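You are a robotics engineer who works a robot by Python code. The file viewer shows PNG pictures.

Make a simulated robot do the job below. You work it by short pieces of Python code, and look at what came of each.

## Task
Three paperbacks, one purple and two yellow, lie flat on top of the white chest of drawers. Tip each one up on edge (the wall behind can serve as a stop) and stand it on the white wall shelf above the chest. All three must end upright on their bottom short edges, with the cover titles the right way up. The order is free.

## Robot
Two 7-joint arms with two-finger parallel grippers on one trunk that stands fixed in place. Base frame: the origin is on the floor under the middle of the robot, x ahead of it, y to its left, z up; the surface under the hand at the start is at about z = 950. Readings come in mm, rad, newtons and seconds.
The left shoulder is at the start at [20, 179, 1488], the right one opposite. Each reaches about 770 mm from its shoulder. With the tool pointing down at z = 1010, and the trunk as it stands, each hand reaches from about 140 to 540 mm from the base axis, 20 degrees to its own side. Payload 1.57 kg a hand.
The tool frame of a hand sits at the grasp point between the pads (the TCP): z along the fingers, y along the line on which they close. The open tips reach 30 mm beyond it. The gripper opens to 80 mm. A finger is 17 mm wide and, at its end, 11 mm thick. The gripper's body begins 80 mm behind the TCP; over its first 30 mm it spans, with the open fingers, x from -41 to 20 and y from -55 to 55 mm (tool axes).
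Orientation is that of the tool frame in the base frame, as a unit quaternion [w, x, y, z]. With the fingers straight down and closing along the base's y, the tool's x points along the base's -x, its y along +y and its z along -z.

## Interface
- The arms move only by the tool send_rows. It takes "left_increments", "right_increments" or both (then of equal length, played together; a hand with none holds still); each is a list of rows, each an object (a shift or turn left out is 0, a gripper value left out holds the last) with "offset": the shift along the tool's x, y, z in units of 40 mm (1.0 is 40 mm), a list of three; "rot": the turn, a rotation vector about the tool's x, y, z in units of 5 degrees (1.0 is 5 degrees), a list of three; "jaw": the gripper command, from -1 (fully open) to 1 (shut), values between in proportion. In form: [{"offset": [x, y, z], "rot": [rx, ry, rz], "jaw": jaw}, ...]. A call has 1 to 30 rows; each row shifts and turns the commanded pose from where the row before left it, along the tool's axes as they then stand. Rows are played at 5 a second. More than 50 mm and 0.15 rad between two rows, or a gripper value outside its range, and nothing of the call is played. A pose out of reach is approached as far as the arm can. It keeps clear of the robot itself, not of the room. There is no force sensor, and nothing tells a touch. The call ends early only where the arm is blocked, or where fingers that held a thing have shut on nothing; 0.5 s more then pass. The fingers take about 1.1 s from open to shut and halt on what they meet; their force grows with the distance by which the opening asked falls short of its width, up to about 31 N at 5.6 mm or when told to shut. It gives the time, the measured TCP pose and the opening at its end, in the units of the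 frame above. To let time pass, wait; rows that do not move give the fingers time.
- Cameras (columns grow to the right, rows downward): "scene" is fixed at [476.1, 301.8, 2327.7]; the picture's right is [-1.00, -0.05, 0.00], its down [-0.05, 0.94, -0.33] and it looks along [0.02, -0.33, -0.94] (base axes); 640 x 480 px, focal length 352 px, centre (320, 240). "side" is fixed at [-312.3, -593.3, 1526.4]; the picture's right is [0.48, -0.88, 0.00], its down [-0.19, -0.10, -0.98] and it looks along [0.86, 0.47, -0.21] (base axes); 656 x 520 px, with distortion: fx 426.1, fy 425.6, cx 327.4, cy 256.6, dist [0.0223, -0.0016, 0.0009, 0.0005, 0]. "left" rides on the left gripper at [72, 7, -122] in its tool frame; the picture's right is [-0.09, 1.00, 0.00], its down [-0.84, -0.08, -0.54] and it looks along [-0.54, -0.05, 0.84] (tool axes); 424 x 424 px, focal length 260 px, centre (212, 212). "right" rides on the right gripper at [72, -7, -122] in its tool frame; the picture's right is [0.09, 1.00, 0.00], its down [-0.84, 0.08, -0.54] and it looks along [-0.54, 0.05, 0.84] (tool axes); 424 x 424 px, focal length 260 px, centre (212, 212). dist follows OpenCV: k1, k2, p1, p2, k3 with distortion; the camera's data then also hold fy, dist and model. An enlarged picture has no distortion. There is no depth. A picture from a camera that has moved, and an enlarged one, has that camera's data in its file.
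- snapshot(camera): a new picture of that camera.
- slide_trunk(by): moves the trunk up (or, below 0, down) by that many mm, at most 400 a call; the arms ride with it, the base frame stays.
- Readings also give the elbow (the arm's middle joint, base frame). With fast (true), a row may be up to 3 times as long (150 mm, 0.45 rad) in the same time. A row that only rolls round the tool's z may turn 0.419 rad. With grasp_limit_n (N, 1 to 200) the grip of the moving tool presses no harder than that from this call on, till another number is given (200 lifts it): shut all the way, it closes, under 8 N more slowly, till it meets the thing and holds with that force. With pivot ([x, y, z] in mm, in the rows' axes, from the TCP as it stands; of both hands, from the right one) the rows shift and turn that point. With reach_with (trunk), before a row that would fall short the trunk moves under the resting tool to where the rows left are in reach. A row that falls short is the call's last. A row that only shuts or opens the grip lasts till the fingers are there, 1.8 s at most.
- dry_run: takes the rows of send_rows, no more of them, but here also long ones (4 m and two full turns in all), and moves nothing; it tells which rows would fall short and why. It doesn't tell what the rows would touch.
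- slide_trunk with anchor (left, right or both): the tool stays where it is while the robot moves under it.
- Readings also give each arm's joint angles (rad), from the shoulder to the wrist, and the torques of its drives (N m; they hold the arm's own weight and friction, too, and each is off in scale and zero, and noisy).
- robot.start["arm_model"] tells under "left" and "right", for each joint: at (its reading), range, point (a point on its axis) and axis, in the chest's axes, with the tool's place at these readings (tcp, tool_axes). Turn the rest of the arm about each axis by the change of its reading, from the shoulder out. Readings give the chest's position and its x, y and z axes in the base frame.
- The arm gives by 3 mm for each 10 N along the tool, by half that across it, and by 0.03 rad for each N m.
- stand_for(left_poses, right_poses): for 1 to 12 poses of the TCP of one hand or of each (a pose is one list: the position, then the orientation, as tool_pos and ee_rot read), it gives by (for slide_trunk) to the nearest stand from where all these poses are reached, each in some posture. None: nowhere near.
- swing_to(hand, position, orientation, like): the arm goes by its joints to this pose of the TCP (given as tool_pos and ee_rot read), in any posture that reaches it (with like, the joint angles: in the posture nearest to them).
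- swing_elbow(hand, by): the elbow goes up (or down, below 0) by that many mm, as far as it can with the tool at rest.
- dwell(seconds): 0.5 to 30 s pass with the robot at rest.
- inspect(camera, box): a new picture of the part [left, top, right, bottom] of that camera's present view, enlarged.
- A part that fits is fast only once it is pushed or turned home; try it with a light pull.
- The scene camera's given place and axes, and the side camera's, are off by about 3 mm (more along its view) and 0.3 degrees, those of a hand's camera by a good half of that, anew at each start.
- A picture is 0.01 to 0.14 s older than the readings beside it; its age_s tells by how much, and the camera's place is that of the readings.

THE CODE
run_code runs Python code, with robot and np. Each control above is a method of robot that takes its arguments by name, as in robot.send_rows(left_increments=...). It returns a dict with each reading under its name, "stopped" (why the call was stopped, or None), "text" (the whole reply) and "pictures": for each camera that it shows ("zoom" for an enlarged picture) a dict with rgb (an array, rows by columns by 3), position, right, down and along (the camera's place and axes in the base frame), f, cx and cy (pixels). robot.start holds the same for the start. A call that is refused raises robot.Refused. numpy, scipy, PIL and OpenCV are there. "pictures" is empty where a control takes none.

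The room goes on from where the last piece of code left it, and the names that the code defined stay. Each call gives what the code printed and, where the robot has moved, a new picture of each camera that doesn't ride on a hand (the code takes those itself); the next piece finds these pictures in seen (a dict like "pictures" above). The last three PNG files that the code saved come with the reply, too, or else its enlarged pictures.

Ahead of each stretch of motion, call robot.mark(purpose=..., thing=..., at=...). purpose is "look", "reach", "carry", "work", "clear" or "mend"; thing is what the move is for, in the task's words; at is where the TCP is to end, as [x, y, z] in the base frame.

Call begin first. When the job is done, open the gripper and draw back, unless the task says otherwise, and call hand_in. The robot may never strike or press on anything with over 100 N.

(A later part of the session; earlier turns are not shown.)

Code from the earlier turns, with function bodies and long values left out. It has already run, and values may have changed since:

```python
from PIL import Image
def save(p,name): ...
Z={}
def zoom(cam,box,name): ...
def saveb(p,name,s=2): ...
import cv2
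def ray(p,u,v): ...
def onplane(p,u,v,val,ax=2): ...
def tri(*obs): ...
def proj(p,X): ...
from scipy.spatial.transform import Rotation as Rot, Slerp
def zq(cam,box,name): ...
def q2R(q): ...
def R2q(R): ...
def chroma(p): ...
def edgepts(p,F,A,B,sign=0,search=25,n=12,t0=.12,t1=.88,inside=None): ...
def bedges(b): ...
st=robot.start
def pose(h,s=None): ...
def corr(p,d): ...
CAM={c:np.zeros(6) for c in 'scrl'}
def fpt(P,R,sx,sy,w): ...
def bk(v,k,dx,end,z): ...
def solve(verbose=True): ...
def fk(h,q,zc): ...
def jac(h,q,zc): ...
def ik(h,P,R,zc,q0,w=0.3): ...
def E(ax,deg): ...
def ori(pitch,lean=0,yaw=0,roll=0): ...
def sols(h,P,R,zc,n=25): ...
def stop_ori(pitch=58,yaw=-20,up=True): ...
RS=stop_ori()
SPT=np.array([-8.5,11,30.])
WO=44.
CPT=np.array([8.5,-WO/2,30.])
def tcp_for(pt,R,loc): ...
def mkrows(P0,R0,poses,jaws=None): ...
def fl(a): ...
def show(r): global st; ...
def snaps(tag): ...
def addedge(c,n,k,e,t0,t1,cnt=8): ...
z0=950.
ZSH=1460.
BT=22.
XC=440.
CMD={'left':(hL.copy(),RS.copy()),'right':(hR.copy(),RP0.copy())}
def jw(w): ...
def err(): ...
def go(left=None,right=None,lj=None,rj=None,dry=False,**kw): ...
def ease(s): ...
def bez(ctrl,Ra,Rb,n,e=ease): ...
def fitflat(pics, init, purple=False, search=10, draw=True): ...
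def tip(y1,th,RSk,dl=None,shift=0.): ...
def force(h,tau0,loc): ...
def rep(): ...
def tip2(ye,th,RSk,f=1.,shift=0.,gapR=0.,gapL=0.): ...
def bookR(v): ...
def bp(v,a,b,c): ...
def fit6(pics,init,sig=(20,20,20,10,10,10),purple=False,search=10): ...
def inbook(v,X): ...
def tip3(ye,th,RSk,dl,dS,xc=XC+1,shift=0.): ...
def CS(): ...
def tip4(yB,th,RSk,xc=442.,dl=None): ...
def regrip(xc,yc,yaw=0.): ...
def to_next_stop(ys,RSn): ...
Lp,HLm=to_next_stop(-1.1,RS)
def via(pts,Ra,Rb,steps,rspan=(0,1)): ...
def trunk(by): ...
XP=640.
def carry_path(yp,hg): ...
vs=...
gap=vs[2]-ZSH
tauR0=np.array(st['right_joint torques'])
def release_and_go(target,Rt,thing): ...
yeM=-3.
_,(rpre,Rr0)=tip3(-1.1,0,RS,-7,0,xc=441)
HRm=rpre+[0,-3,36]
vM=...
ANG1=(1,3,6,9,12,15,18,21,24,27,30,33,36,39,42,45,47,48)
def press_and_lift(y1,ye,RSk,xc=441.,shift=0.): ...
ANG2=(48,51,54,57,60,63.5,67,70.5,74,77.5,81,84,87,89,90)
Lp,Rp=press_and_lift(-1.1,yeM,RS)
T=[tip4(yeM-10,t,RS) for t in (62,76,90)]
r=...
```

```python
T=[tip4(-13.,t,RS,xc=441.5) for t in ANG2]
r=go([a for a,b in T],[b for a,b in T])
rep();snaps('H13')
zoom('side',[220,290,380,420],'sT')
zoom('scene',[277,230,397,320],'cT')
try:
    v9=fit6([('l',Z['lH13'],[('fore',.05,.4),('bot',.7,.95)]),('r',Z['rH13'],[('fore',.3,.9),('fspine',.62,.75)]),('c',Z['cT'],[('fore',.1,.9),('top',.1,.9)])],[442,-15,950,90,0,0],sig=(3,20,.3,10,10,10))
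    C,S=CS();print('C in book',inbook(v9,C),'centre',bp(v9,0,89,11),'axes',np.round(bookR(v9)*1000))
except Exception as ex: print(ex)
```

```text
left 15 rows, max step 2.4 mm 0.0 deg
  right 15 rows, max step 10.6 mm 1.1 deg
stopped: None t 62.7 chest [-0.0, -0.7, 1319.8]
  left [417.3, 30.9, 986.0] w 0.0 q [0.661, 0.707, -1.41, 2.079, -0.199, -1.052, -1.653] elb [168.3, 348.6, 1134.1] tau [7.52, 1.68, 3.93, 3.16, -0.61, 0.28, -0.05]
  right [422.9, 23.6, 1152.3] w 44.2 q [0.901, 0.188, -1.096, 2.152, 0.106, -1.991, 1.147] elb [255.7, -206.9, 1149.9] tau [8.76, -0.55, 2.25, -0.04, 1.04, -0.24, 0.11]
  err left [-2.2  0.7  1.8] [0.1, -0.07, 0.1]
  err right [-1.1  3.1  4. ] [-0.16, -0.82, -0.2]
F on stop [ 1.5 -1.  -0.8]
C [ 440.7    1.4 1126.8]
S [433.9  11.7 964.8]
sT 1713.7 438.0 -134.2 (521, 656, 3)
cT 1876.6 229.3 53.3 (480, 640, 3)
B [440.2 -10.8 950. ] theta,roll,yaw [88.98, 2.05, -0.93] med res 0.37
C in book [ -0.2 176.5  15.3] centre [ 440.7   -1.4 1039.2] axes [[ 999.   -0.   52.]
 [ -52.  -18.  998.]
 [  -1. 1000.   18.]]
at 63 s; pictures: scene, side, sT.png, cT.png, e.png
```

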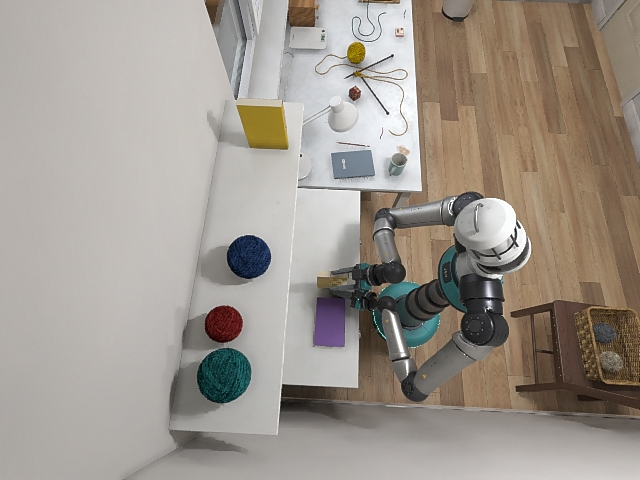

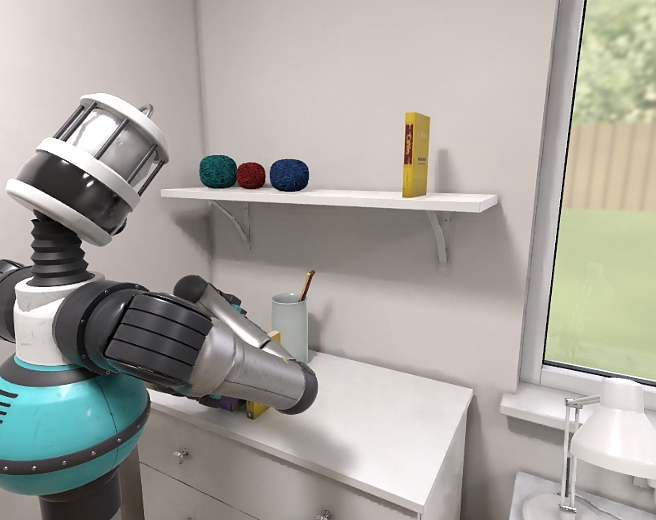

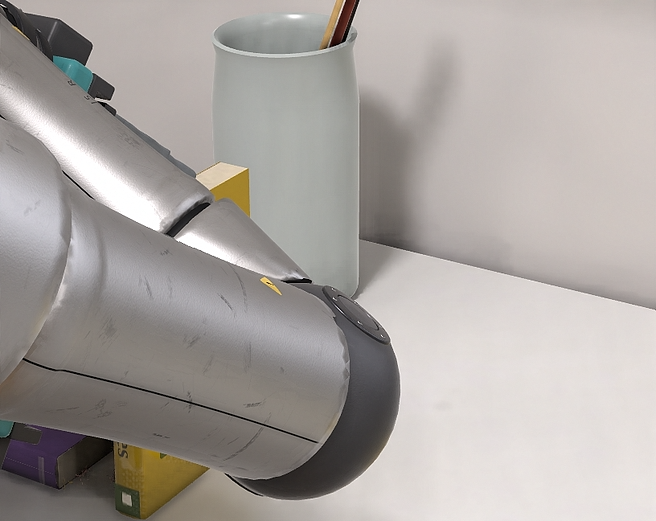

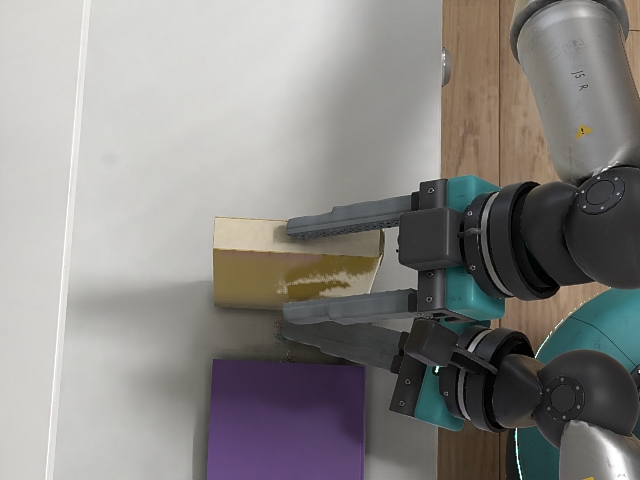

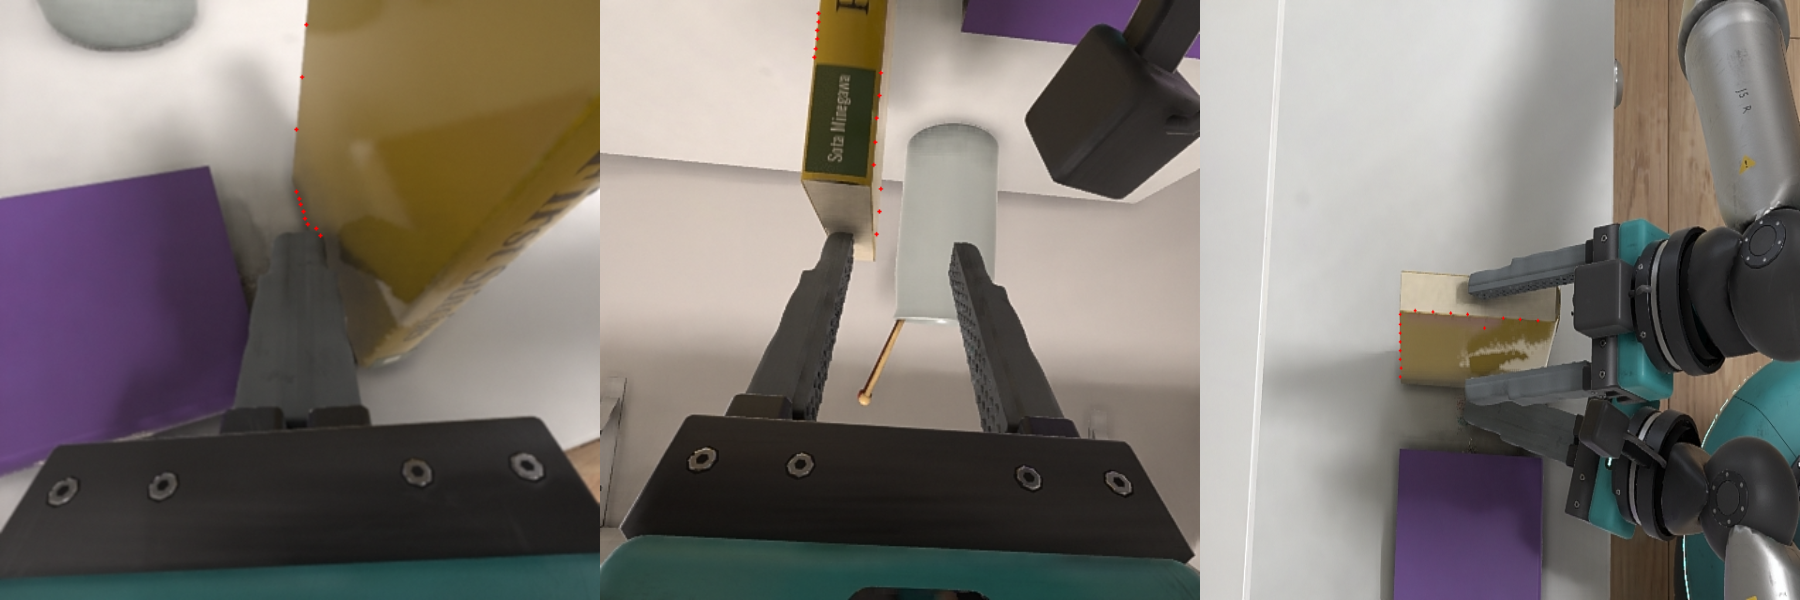

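```python
pc=corr(Z['cT'],CAM['c'])
print([onplane(pc,u,v,1128) for u,v in[(215,217),(214,249),(378,257),(285,220)]])
print('wall',onplane(corr(Z['sB2'],CAM['s']),150,130,799,0),onplane(corr(Z['rB2'],CAM['r']),335,228,799,0))
def simik(h,q,poses,zs):
    q=np.array(q,float)
    for P,R in poses:
        for k in range(6):
            p,Rq,_,_=fk(h,q,zs);e=np.r_[(P-p)/1000,Rot.from_matrix(R@Rq.T).as_rotvec()];J=jac(h,q,zs);J[:3]/=1000
            q+=np.linalg.pinv(J)@e*(.5 if k<4 else 1)
    return q.round(2).tolist(),fk(h,q,zs)[2][3]
print(simik('left',[0.733,-0.077,-1.499,1.471,-0.239,-1.241,-1.639],bez([[419,-199,985],HLm],RS,RS,12),1321))
ql=st['left_joint angles']
for yaw,pit in((-20,58),(-12,58),(-8,58)):
    Rk=stop_ori(pit,yaw);H=tcp_for([436,233,z0+50],Rk,SPT)
    print(yaw,'minnorm',simik('left',ql,bez([CMD['left'][0],H],RS,Rk,12),1320))
    for j2 in(.6,.8,1.0):
        q,e=ik('left',H,Rk,1320,np.array([-.2,j2,-.3,2.,.5,-.7,-2.4]));print('   ',q.round(2).tolist(),round(e,2),fk('left',q,1320)[2][3])
```

```text
[array([ 495.8,  -14.2, 1128. ]), array([ 495.4,    7.4, 1128. ]), array([ 388.1,    7.5, 1128. ]), array([ 449.7,  -14.4, 1128. ])]
wall [799.  495.6 960.3] [799.  496.  951.1]
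([0.75, 0.7, -1.42, 2.16, -0.1, -1.15, -1.68], array([ 187.5,  345. , 1147.8]))
-20 minnorm ([0.65, 1.41, -1.31, 2.11, -0.15, -0.4, -1.49], array([  70.4,  462.3, 1266. ]))
    [-0.25, 1.05, -0.15, 2.11, 0.6, -0.52, -2.57] 0.0 [  10.9  429.6 1169. ]
    [-0.23, 1.08, -0.19, 2.11, 0.56, -0.5, -2.5] 0.0 [  14.5  434.2 1176.7]
    [-0.22, 1.11, -0.22, 2.11, 0.53, -0.48, -2.45] 0.0 [  17.6  437.7 1183. ]
-12 minnorm ([0.64, 1.37, -1.32, 2.18, -0.17, -0.62, -1.5], array([  76.3,  459.2, 1256.8]))
    [-0.26, 0.88, -0.1, 2.18, 0.39, -0.7, -2.54] 0.0 [  -0.8  402.6 1132.3]
    [-0.25, 0.93, -0.14, 2.18, 0.35, -0.68, -2.47] 0.0 [   3.1  410.1 1141.2]
    [-0.24, 0.97, -0.17, 2.18, 0.32, -0.67, -2.4] 0.0 [   6.9  416.5 1149.5]
-8 minnorm ([0.64, 1.34, -1.32, 2.21, -0.17, -0.74, -1.51], array([  80.8,  456.8, 1250.5]))
    [-0.25, 0.82, -0.11, 2.21, 0.29, -0.78, -2.52] 0.0 [  -3.   389.5 1117.9]
    [-0.24, 0.87, -0.14, 2.21, 0.26, -0.77, -2.45] 0.0 [   1.1  398.4 1127.2]
    [-0.23, 0.91, -0.18, 2.21, 0.23, -0.76, -2.38] 0.0 [   5.2  406.1 1136. ]
at 63 s; pictures: none, as the robot has not moved
```

```python
RSP=stop_ori(58,-12)
Pn,Rn=CMD['left'];a=Pn+[-2,4,10];b=Pn+[-5,14,27];Hmid=np.array([415,125,1035.])
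Lp=[(a,Rn),(b,Rn)]+bez([b,b+[0,30,20],Hmid],Rn,RSP,5,lambda s:1-(1-s)**1.4)
qm,em=simik('left',st['left_joint angles'],Lp,1320);print(qm,em)
HLp=tcp_for([XC-4,228.4+6,z0+50],RSP,SPT)
qP,e=ik('left',HLp,RSP,1320,np.array([-0.26,0.78,-0.02,2.18,0.45,-0.73,-2.65]));print(qP.round(2).tolist())
for s in np.linspace(0,1,6):
    P,R,pts,_=fk('left',np.array(qm)+(qP-qm)*s,1320);print(P,pts[3])
Rp,G,Rg=regrip(441.,-2.5)
Rp=[(p,ori(min(55,50+1.2*i))) for i,(p,_) in enumerate(Rp)]
Rp=[(p-[0,0,2 if 1<i<5 else 0],R) for i,(p,R) in enumerate(Rp)]
print('tip heights',[round((p+R@CPT)[2],1) for p,R in Rp[:6]])
Rall=[CMD['right']]*2+Rp+[Rp[-1]]
if em[1]<425:
    robot.mark(purpose='reach',thing='middle yellow paperback',at=fl(G))
    r=go(Lp,Rall,rj=[None]*(len(Rall)-1)+[1])
    snaps('H14')
```

```text
[0.71, 1.0, -1.35, 2.3, -0.09, -1.1, -1.66] [ 141.5  410.  1187.5]
[-0.27, 0.8, -0.04, 2.18, 0.45, -0.74, -2.67]
[ 414.5  123.4 1035.1] [ 142.3  409.3 1187.1]
[ 418.8  117.5 1033.2] [ 123.5  403.3 1163.1]
[ 423.6  126.1 1031.9] [  98.4  398.2 1142.6]
[ 427.3  151.  1029.7] [  67.5  393.9 1127.1]
[ 426.5  192.9 1026. ] [  31.7  390.3 1117.8]
[ 417.3  250.5 1022. ] [  -7.6  387.1 1116.1]
tip heights [np.float64(1126.5), np.float64(1131.9), np.float64(1135.8), np.float64(1137.7), np.float64(1136.5), np.float64(1133.6)]
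  left 14 rows, max step 20.0 mm 1.8 deg
  right 14 rows, max step 19.4 mm 1.2 deg
stopped: None t 66.8 chest [-0.2, 0.5, 1320.4]
  left [412.5, 125.5, 1034.0] w 0.0 q [0.693, 1.007, -1.344, 2.302, -0.105, -1.096, -1.662] elb [137.6, 411.2, 1190.0] tau [6.32, 3.97, 3.99, 2.6, -0.67, 0.17, -0.04]
  right [432.1, -1.2, 1090.9] w 21.4 q [0.782, 0.353, -1.22, 2.14, -0.051, -1.754, 1.232] elb [226.8, -253.6, 1127.8] tau [16.0, -0.83, 6.95, 2.78, -0.98, 0.2, -0.05]
  err left [-2.5  0.5 -1. ] [0.08, -0.02, 0.25]
  err right [-0.9  1.3  0.9] [-0.05, -0.03, -0.15]
at 67 s; pictures: scene, side, hands.png
```

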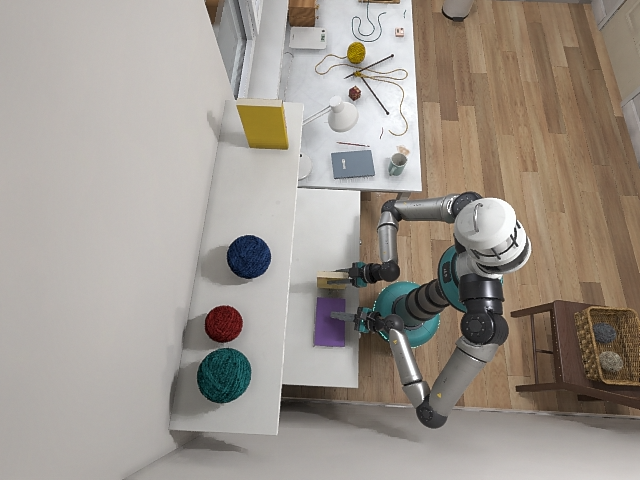

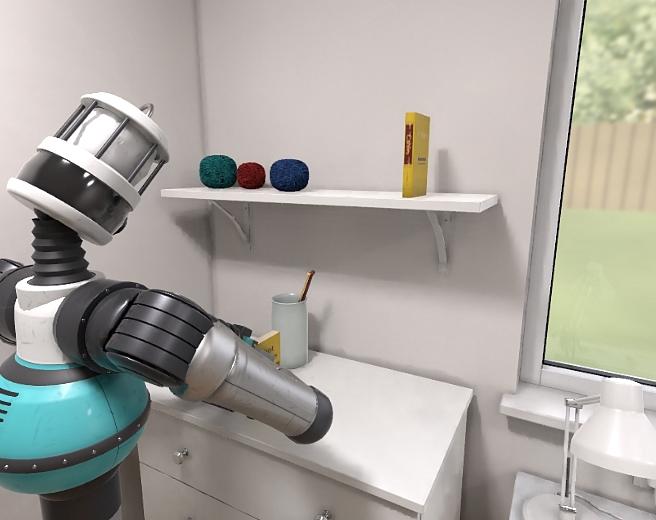

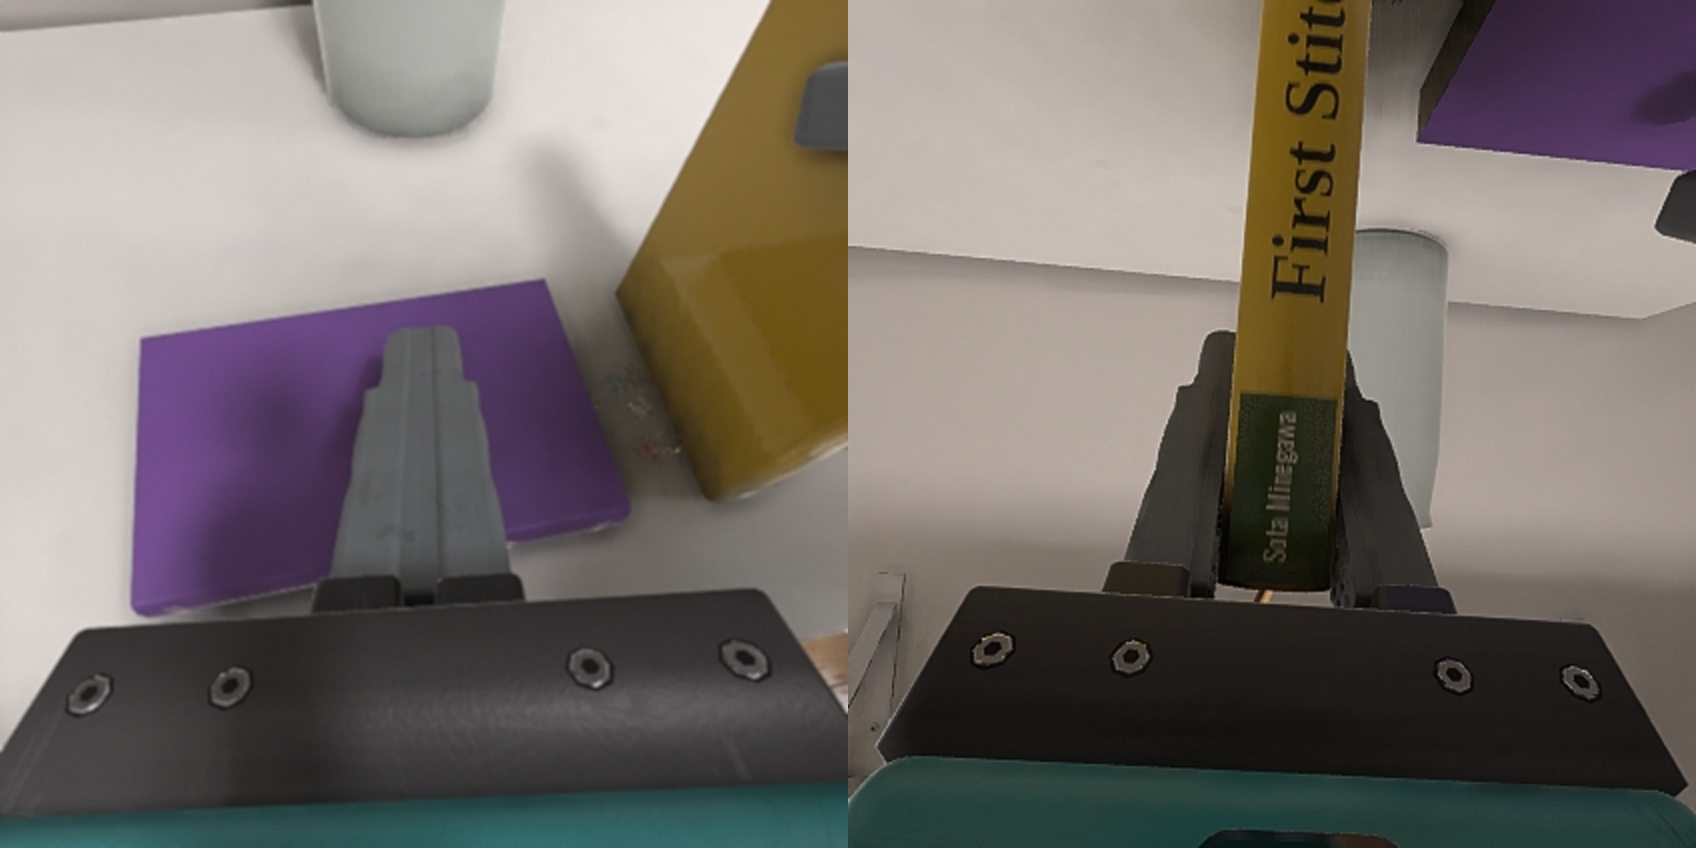

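```python
HG=st['right_tool_pos'][2]-z0;YP=-215.
robot.mark(purpose='carry',thing='middle yellow paperback to the wall shelf',at=[XP,YP,ZSH+HG])
trunk(160)
Rp=carry_path(YP,HG)
print(simik('right',st['right_joint angles'],Rp,1481))
r=go(right=Rp)
zoom('side',[310,80,490,223],'sT')
zoom('scene',[210,95,330,185],'cT')
```

```text
stopped: None t 69.3 chest [0.5, 0.6, 1481.1]
  left [412.0, 126.0, 1192.3] w 0.0 q [0.698, 1.007, -1.349, 2.3, -0.106, -1.096, -1.658] elb [140.5, 411.8, 1348.2] tau [6.75, 4.31, 3.97, 3.0, -0.59, 0.1, -0.09]
  right [432.5, -1.1, 1250.8] w 21.4 q [0.784, 0.353, -1.22, 2.142, -0.049, -1.756, 1.232] elb [226.2, -256.3, 1287.5] tau [16.66, -1.01, 7.55, 3.01, -0.87, 0.17, -0.09]
  err left [-3.   1.  -2.7] [-0.01, 0.09, 0.18]
  err right [-0.5  1.4  0.8] [-0.15, 0.13, -0.21]
([1.68, 0.4, -0.65, 1.05, 0.68, -1.53, 0.29], array([ 291.1, -275.6, 1534.2]))
  right 20 rows, max step 42.4 mm 0.0 deg
stopped: None t 73.6 chest [0.6, 0.6, 1480.8]
  left [412.5, 126.8, 1194.5] w 0.0 q [0.703, 1.009, -1.353, 2.304, -0.103, -1.098, -1.658] elb [140.5, 411.8, 1348.2] tau [6.36, 4.18, 3.94, 2.75, -0.66, 0.25, -0.04]
  right [637.7, -212.1, 1608.5] w 21.4 q [1.822, 0.513, -1.023, 1.066, 0.97, -1.4, 0.435] elb [273.2, -299.2, 1560.5] tau [22.8, 0.0, 7.12, 1.2, -0.46, 0.7, -0.07]
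  err left [-2.5  1.8 -0.5] [-0.01, 0.09, 0.18]
  err right [-2.3  2.9 -0.4] [-0.15, -0.18, 0.05]
sT 1554.6 64.1 643.4 (521, 656, 3)
cT 1876.6 586.7 773.3 (480, 640, 3)
at 74 s; pictures: scene, side, sT.png, cT.png
```

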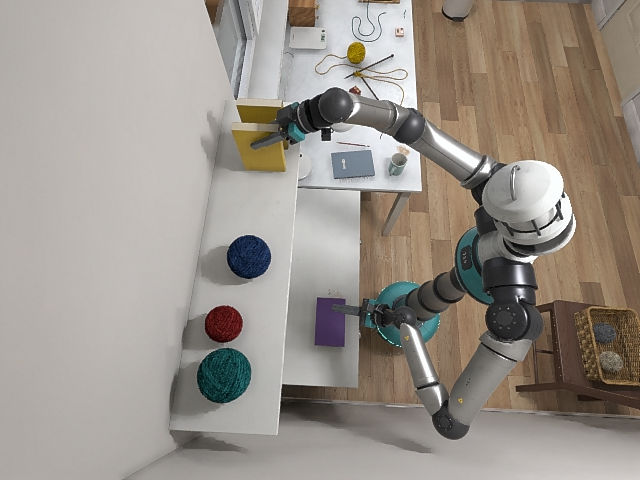

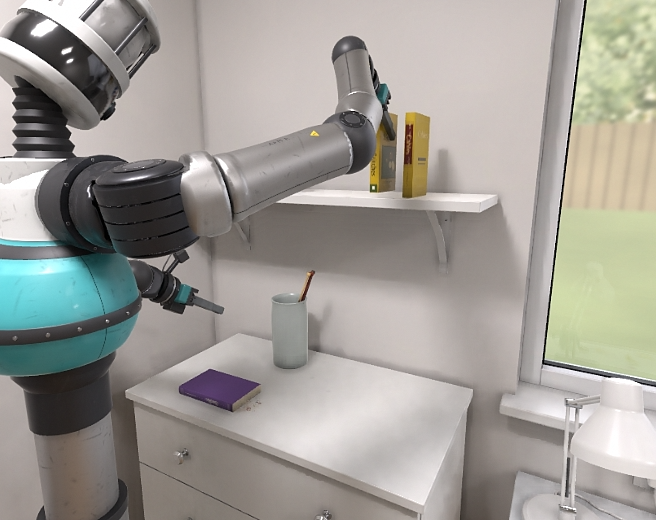

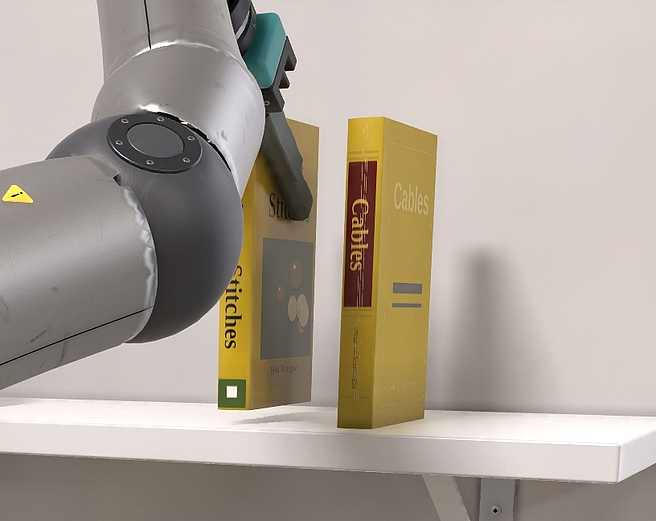

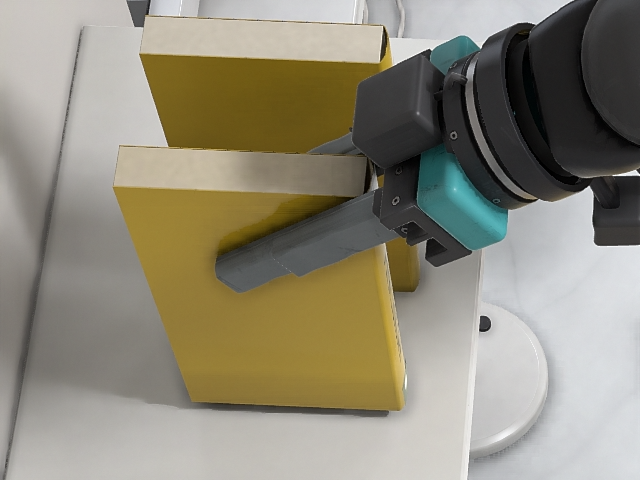

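```python
tauR0=np.array(st['right_joint torques'])
gap=st['right_tool_pos'][2]-HG-ZSH;print('gap',gap)
P,R=CMD['right'];d=gap+2
r=go(right=[(P-[0,0,d*s],R) for s in (.35,.68,.9,1)])
print('F',force('right',tauR0,np.zeros(3)),'bottom',st['right_tool_pos'][2]-HG)
zoom('side',[340,140,450,227],'sT2')
vP=fitflat([('l',Z['lH14'],[('fore',.1,.9),('bot',.1,.9),('top',.1,.9)])],[495,228.4,0],purple=True,draw=False)
yeP=227.
for zs in(1320,1360):
  for sh in(40,70):
    T=[tip3(yeP,t,RSP,10,8.5,shift=sh) for t in (0,)+ANG1]+[tip4(yeP-sh-10,t,RSP) for t in ANG2]
    path=release_and_go(T[0][1][0]+[0,-15,36+1481-zs],T[0][1][1],'')
    q0,_=simik('right',st['right_joint angles'],path,1481)
    print(zs,sh,'start',q0,'end',simik('right',q0,[b for a,b in T],zs),'left',simik('left',qP,[a for a,b in T],zs))
```

```text
gap 7.599999999999909
  right 4 rows, max step 3.4 mm 0.0 deg
stopped: None t 74.6 chest [0.5, 0.5, 1480.8]
  left [412.5, 126.8, 1194.5] w 0.0 q [0.703, 1.009, -1.353, 2.304, -0.101, -1.098, -1.658] elb [140.5, 411.8, 1348.2] tau [6.33, 3.96, 3.98, 2.76, -0.69, 0.16, -0.04]
  right [637.8, -212.8, 1600.3] w 21.4 q [1.799, 0.529, -1.021, 1.098, 0.965, -1.395, 0.449] elb [272.7, -305.9, 1556.3] tau [23.18, -0.52, 7.54, 0.77, -0.44, 0.66, -0.09]
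  err left [-2.5  1.8 -0.5] [0.08, -0.02, 0.25]
  err right [-2.2  2.2  1. ] [0.0, -0.18, -0.26]
F [ 0.7 -0.  -0.3] bottom 1459.3999999999999
sT2 2548.4 -75.5 697.5 (521, 656, 3)
fit x1,y1,yaw [494.04, 229.66, -0.09] bottom mid [439.  229.7 972. ] top mid [438.8  51.7 972. ] med res 0.55
1320 40 start [0.78, 0.52, -1.33, 2.06, 0.11, -1.12, 1.8] end ([1.22, -0.34, -1.4, 1.42, 0.3, -1.81, 1.48], array([ 270.6,  -55.1, 1234. ])) left ([-0.24, 0.65, -0.15, 2.12, 0.3, -0.72, -2.7], array([  -8.7,  351.9, 1085.6]))
1320 70 start [0.78, 0.52, -1.33, 2.06, 0.11, -1.12, 1.8] end ([1.22, -0.24, -1.4, 1.57, 0.31, -1.85, 1.49], array([ 281.1,  -83.6, 1228.8])) left ([-0.21, 0.56, -0.2, 2.14, 0.21, -0.78, -2.69], array([  -4.8,  328.6, 1069.7]))
1360 40 start [0.7, 0.51, -1.35, 1.96, 0.01, -1.02, 1.82] end ([1.11, -0.34, -1.43, 1.39, 0.19, -1.75, 1.47], array([ 259.2,  -56.8, 1244.2])) left ([-0.25, 0.6, -0.18, 1.99, 0.27, -0.59, -2.74], array([ -12.8,  338.7, 1117. ]))
1360 70 start [0.7, 0.51, -1.35, 1.96, 0.01, -1.02, 1.82] end ([1.1, -0.23, -1.43, 1.54, 0.2, -1.8, 1.48], array([ 269.1,  -85.9, 1238.2])) left ([-0.23, 0.5, -0.21, 2.01, 0.18, -0.65, -2.74], array([ -11.6,  314.4, 1102.5]))
at 75 s; pictures: scene, side, sT2.png
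```

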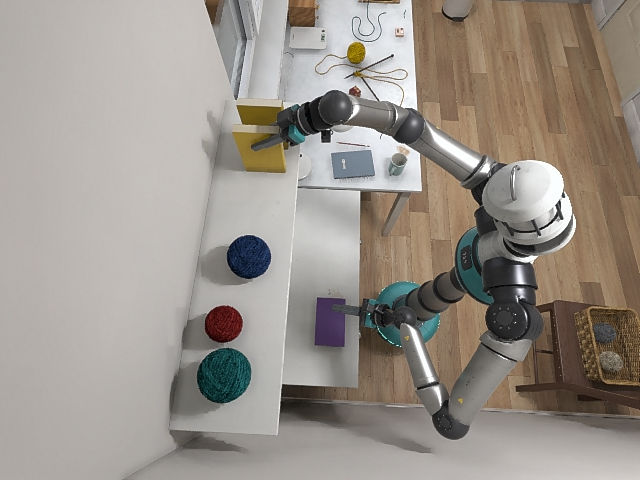

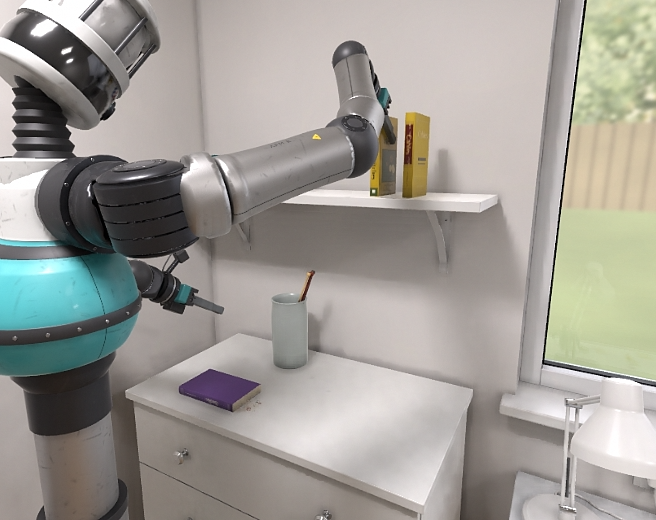

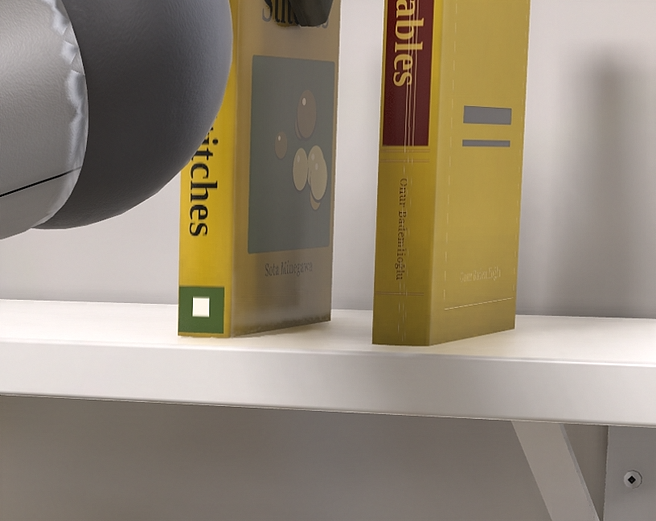

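```python
ps=corr(Z['sT2'],CAM['s'])
print('first',onplane(ps,428,346,595,0),onplane(ps,514,328.5,702,0))
print('second',onplane(ps,229,337.5,594,0),onplane(ps,331,321,701,0))
im=np.asarray(Z['sT2']['rgb']).astype(np.uint8)[280:370,160:540]
Image.fromarray(cv2.resize(im,None,fx=4,fy=4,interpolation=cv2.INTER_CUBIC)).save('e.png')
```

```text
first [ 595.  -301.6 1459.9] [ 702.  -302.6 1459.9]
second [ 594.  -224.2 1460.4] [ 701.  -225.9 1460.5]
at 75 s; pictures: e.png
```

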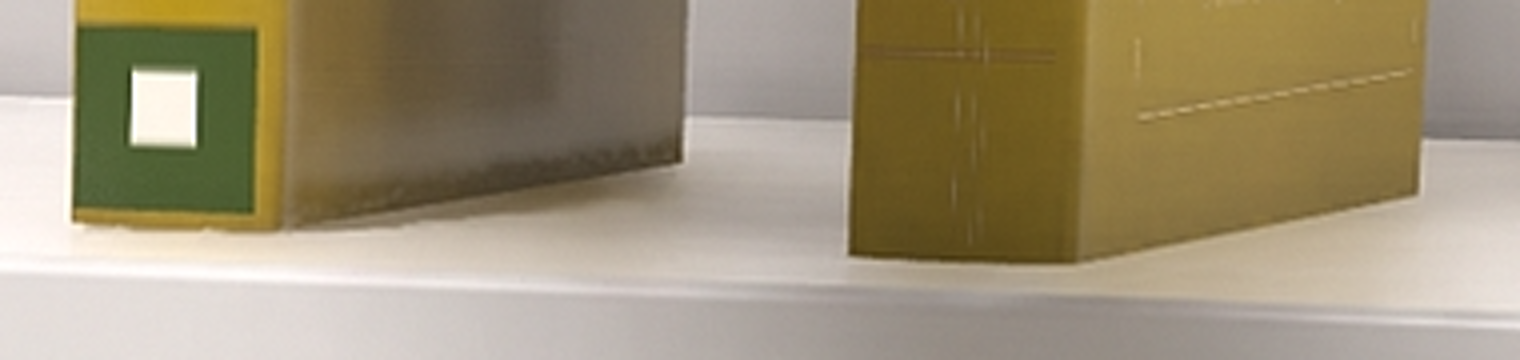

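```python
TB=140;y1P=229.2
_,(rpre,Rr0)=tip3(y1P,0,RSP,-7,0,xc=441)
HRp=rpre+[0,-45,40]
P,R=CMD['right'];seat=[(P-[0,0,1.5],R),(P-[0,0,2.2],R)]
CMD['right']=seat[-1];Rp=seat+release_and_go(HRp+[0,0,TB],Rr0,'');CMD['right']=(P,R)
robot.mark(purpose='clear',thing='middle yellow paperback',at=fl(HRp+[0,0,TB]))
r=go(right=Rp,rj=[None,None,jw(WO)])
if r and not r['stopped']:
    HLp=tcp_for([XC-4,y1P+6,z0+50],RSP,SPT)
    qP,e=ik('left',HLp,RSP,1481-TB,np.array([-0.27,0.78,-0.05,2.12,0.43,-0.68,-2.65]));print(qP.round(2).tolist())
    q0=np.array(st['left_joint angles']);ey=max(fk('left',q0+(qP-q0)*s,1481)[2][3][1] for s in np.linspace(0,1,11));print('max elbow y',ey)
    robot.mark(purpose='reach',thing='purple paperback (left fingers as the stop)',at=fl(HLp))
    r=robot.swing_to(hand='left',position=fl(HLp+[0,0,TB]),orientation=R2q(RSP),like=fl(qP));show(r);CMD['left']=(HLp+[0,0,TB],RSP)
    trunk(-TB)
snaps('H15')
```

```text
right 23 rows, max step 44.1 mm 5.6 deg
stopped: None t 79.7 chest [0.3, 0.6, 1480.6]
  left [412.2, 126.8, 1194.6] w 0.0 q [0.703, 1.009, -1.353, 2.304, -0.101, -1.098, -1.658] elb [140.5, 411.8, 1348.2] tau [6.21, 3.86, 3.77, 2.66, -0.73, 0.18, -0.02]
  right [424.7, 4.7, 1175.6] w 43.8 q [0.674, 0.648, -1.257, 2.094, 0.096, -1.012, 1.742] elb [179.7, -331.4, 1294.7] tau [13.24, 0.81, 6.65, 2.62, -0.41, 0.21, -0.06]
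  err left [-2.8  1.8 -0.4] [-0.01, 0.09, 0.18]
  err right [-1.1  3.1  0.7] [-0.06, -0.32, 0.14]
[-0.28, 0.78, -0.08, 2.12, 0.42, -0.67, -2.67]
max elbow y 410.9260469389161
stopped: None t 82.4 chest [0.6, 0.8, 1480.7]
  left [417.3, 251.3, 1161.2] w 0.0 q [-0.271, 0.843, -0.115, 2.121, 0.38, -0.644, -2.585] elb [-4.8, 394.2, 1285.9] tau [3.94, 7.15, 3.31, 3.75, -0.32, 0.61, 0.04]
  right [425.6, 3.5, 1177.3] w 43.8 q [0.693, 0.656, -1.278, 2.094, 0.096, -1.011, 1.761] elb [183.1, -333.7, 1293.2] tau [13.48, 0.62, 7.15, 2.93, -0.35, 0.19, -0.03]
stopped: None t 84.6 chest [-0.4, 0.4, 1340.8]
  left [417.9, 252.1, 1023.4] w 0.0 q [-0.271, 0.841, -0.113, 2.121, 0.38, -0.646, -2.588] elb [-6.8, 393.1, 1145.9] tau [3.19, 6.21, 3.38, 3.44, -0.32, 0.79, -0.08]
  right [425.5, 3.7, 1037.7] w 43.8 q [0.695, 0.656, -1.278, 2.096, 0.096, -1.012, 1.763] elb [183.3, -334.4, 1155.7] tau [12.52, 0.61, 6.4, 2.32, -0.48, 0.32, -0.01]
  err left [0.6 0.8 1.4] [0.02, -0.18, 0.1]
  err right [-0.3  2.1  2.8] [-0.13, -0.38, -0.04]
at 85 s; pictures: scene, side, hands.png
```

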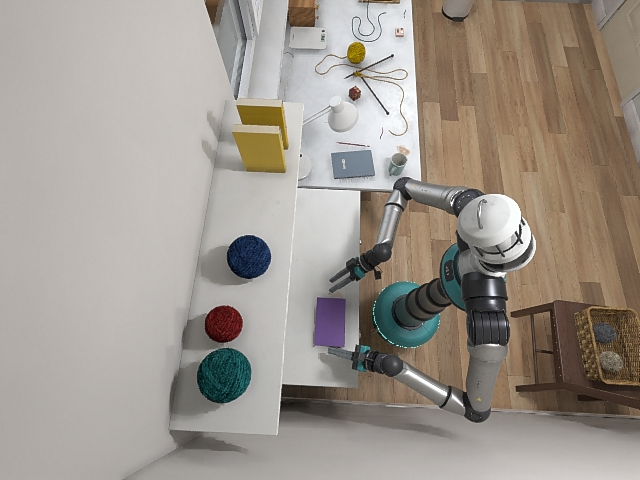

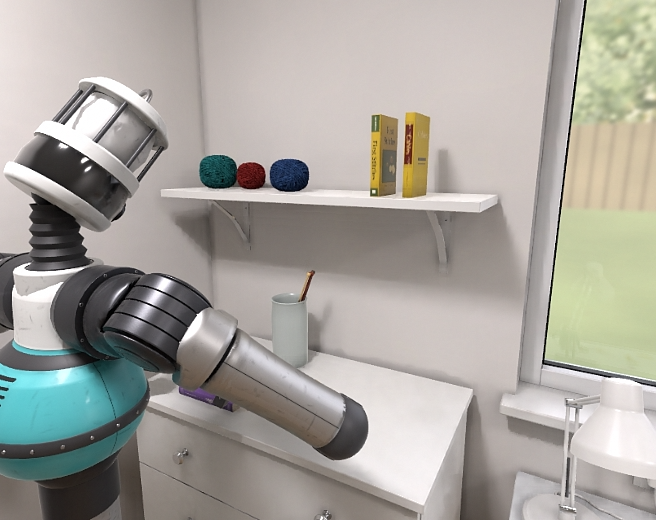

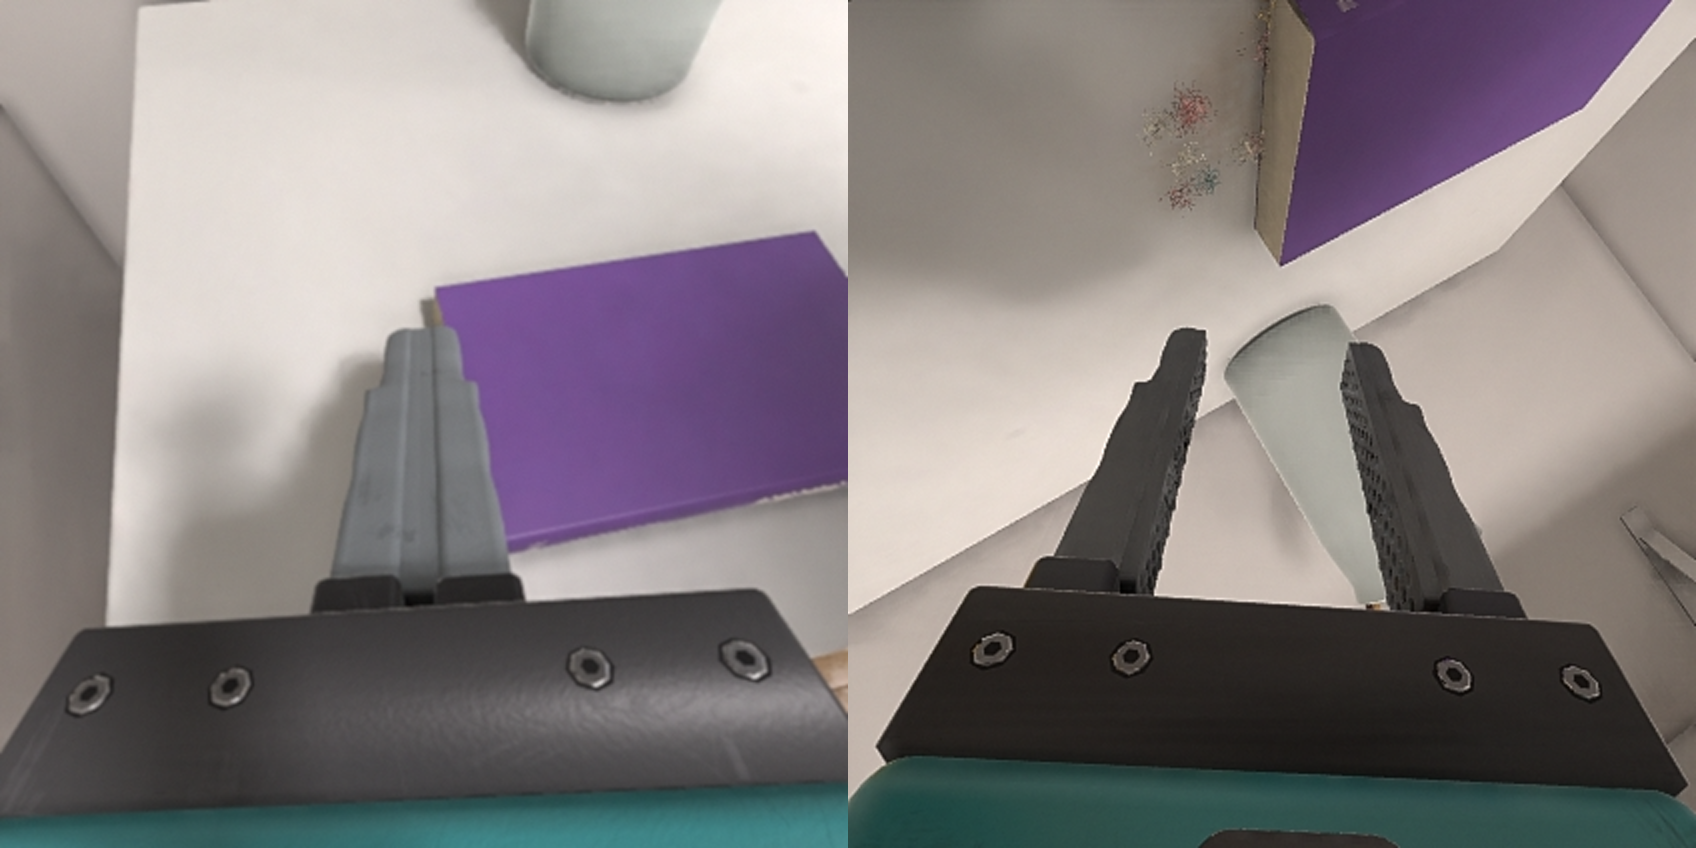

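```python
CMD['right']=(CMD['right'][0]+[0,2,2],CMD['right'][1]);CMD['left']=(CMD['left'][0]+[1,0,.4],CMD['left'][1])
vP=fitflat([('l',Z['lH15'],[('fore',.1,.9),('bot',.82,.95),('top',.7,.95)]),('r',Z['rH15'],[('top',.1,.9)])],[495,229,0],purple=True,draw=False)
tauL0=np.array(st['left_joint torques'])
yeP=227.5;SH=70.
Lp,Rp=press_and_lift(y1P,yeP,RSP,xc=440.5,shift=SH)
T=[tip4(yeP-SH-10,t,RSP) for t in (62,76,90)]
go(Lp+[a for a,b in T],Rp+[b for a,b in T],dry=True)
if abs(vP[1]-y1P)<1.8:
    robot.mark(purpose='work',thing='tip the purple paperback up on edge',at=fl(T[-1][1][0]))
    r=go(Lp,Rp)
    rep();snaps('H16')
    try:
        v8=fit6([('l',Z['lH16'],[('fore',.05,.6),('bot',.65,.95)]),('r',Z['rH16'],[('fore',.1,.9),('top',.1,.9),('fspine',.6,.95)])],[442,yeP-SH-9.6,950,46,0,0],sig=(1,20,20,10,10,10),purple=True)
        C,S=CS();print('C in book',inbook(v8,C),'S in book',inbook(v8,S),'A',bp(v8,0,0,BT))
    except Exception as ex: print(ex)
```

```text
fit x1,y1,yaw [494.76, 230.27, 0.43] bottom mid [439.8 229.9 972. ] top mid [441.1  51.9 972. ] med res 0.2
  left 30 rows, max step 13.3 mm 0.0 deg
  right 30 rows, max step 48.5 mm 4.3 deg
DRY: every row is in reach
  left 27 rows, max step 13.3 mm 0.0 deg
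  right 27 rows, max step 22.1 mm 2.2 deg
stopped: None t 91.2 chest [-0.3, 0.4, 1340.9]
  left [415.2, 163.4, 978.7] w 0.0 q [-0.178, 0.555, -0.332, 2.066, 0.049, -0.723, -2.555] elb [2.9, 326.6, 1089.4] tau [3.68, 3.78, 2.29, 4.32, -0.28, 0.71, -0.03]
  right [423.7, 57.0, 1107.1] w 43.8 q [0.956, 0.246, -1.332, 2.035, 0.199, -1.731, 1.482] elb [260.0, -225.7, 1178.6] tau [14.59, -0.73, 6.78, 1.68, -0.63, 0.15, -0.03]
  err left [-2.1 -1.7 -0.3] [-0.02, -0.08, -0.07]
  err right [-0.3  0.6 -1.4] [-0.08, 0.14, -0.04]
F on stop [0.2 1.4 0.2]
C [ 440.1   38.8 1077.9]
S [433.9 147.3 956.7]
B [441.9 144.9 945.8] theta,roll,yaw [47.24, -2.95, -2.37] med res 2.42
C in book [  3.2 169.1  11.7] S in book [-7.6  6.6  9.4] A [441.4 161.  960.7]
at 91 s; pictures: scene, side, hands.png, e.png
```

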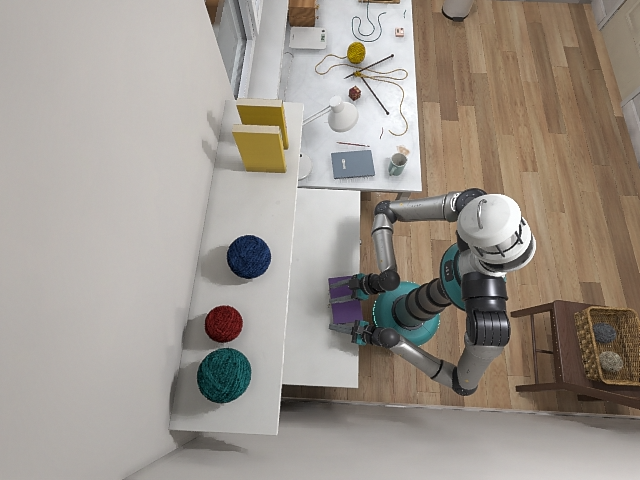

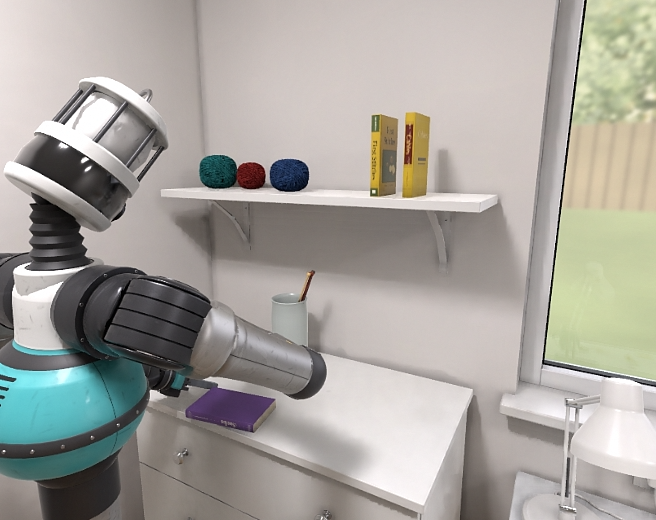

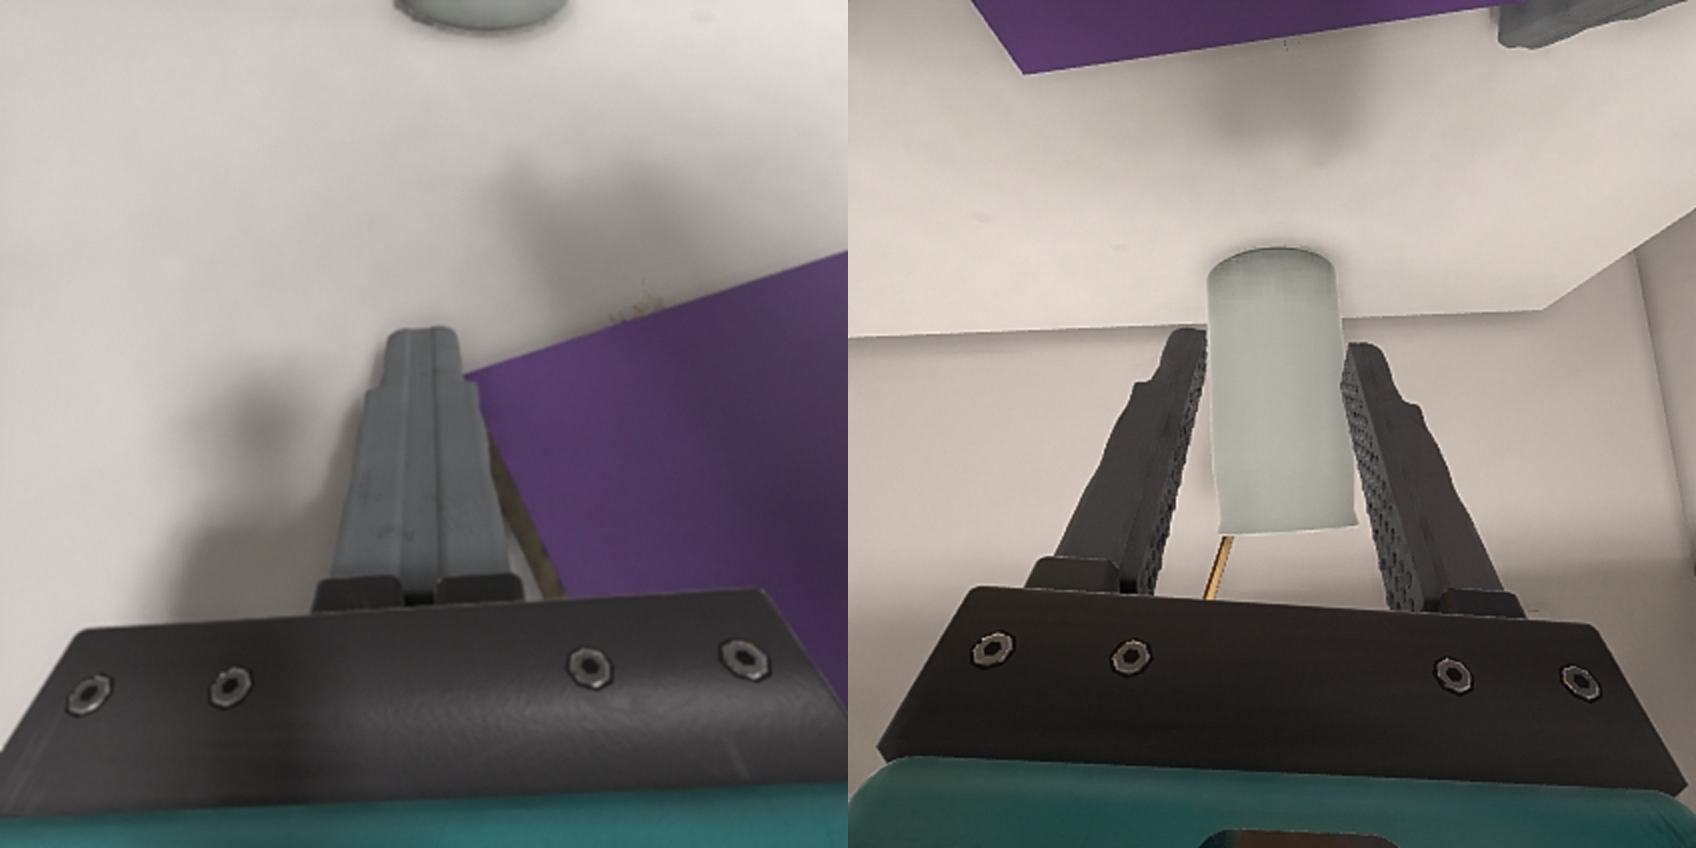

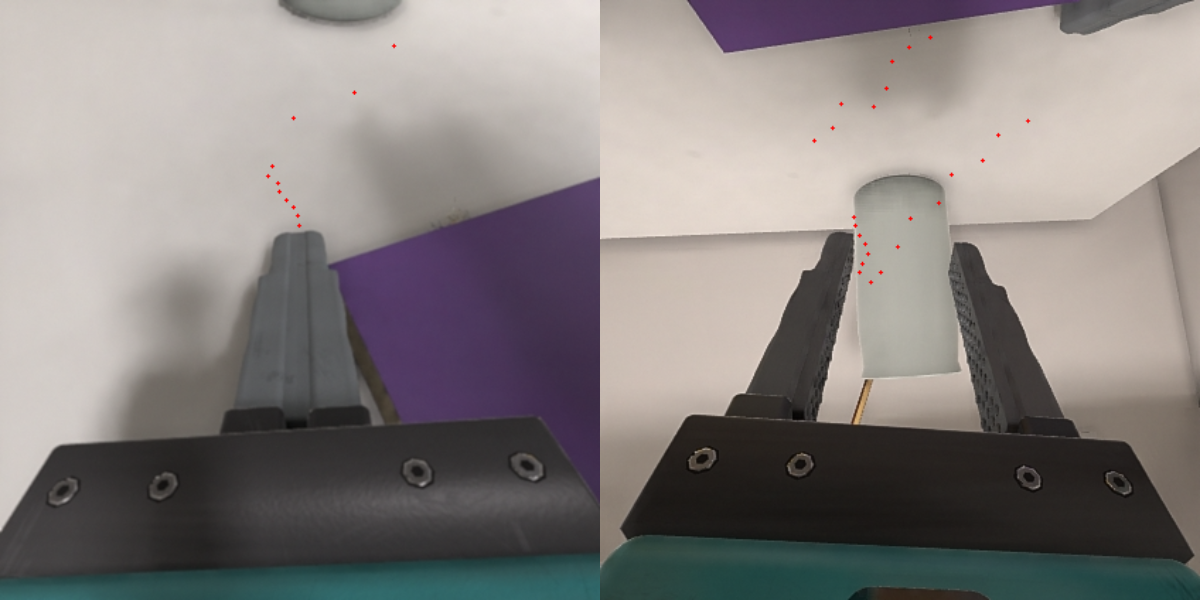

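```python
zoom('side',[170,360,290,455],'sT');zoom('scene',[295,260,401,340],'cT')
pl=corr(Z['lH16'],CAM['l']);pr=corr(Z['rH16'],CAM['r'])
a=onplane(pl,464/2,376/2,972);b=onplane(pr,(1023-848)/2,74/2,972);print(a,b)
yaw=np.degrees(np.arctan2(b[0]-a[0],a[1]-b[1]))
vP=fitflat([('l',Z['lH16'],[('fore',.3,.9)]),('r',Z['rH16'],[('fore',.05,.8),('top',.85,.97)]),('s',Z['sT'],[('fore',.1,.9),('top',.1,.9),('bot',.1,.9)])],[b[0]-178*np.sin(np.radians(yaw)),b[1]+178*np.cos(np.radians(yaw)),yaw],purple=True)
```

```text
sT 2338.5 860.3 -564.1 (521, 656, 3)
cT 2111.2 152.0 -120.0 (480, 640, 3)
[424.7 150.  972. ] [454.3 -25.7 972. ]
fit x1,y1,yaw [425.33, 149.35, 9.37] bottom mid [371.1 140.4 972. ] top mid [400.  -35.2 972. ] med res 0.43
at 91 s; pictures: sT.png, cT.png, e.png
```

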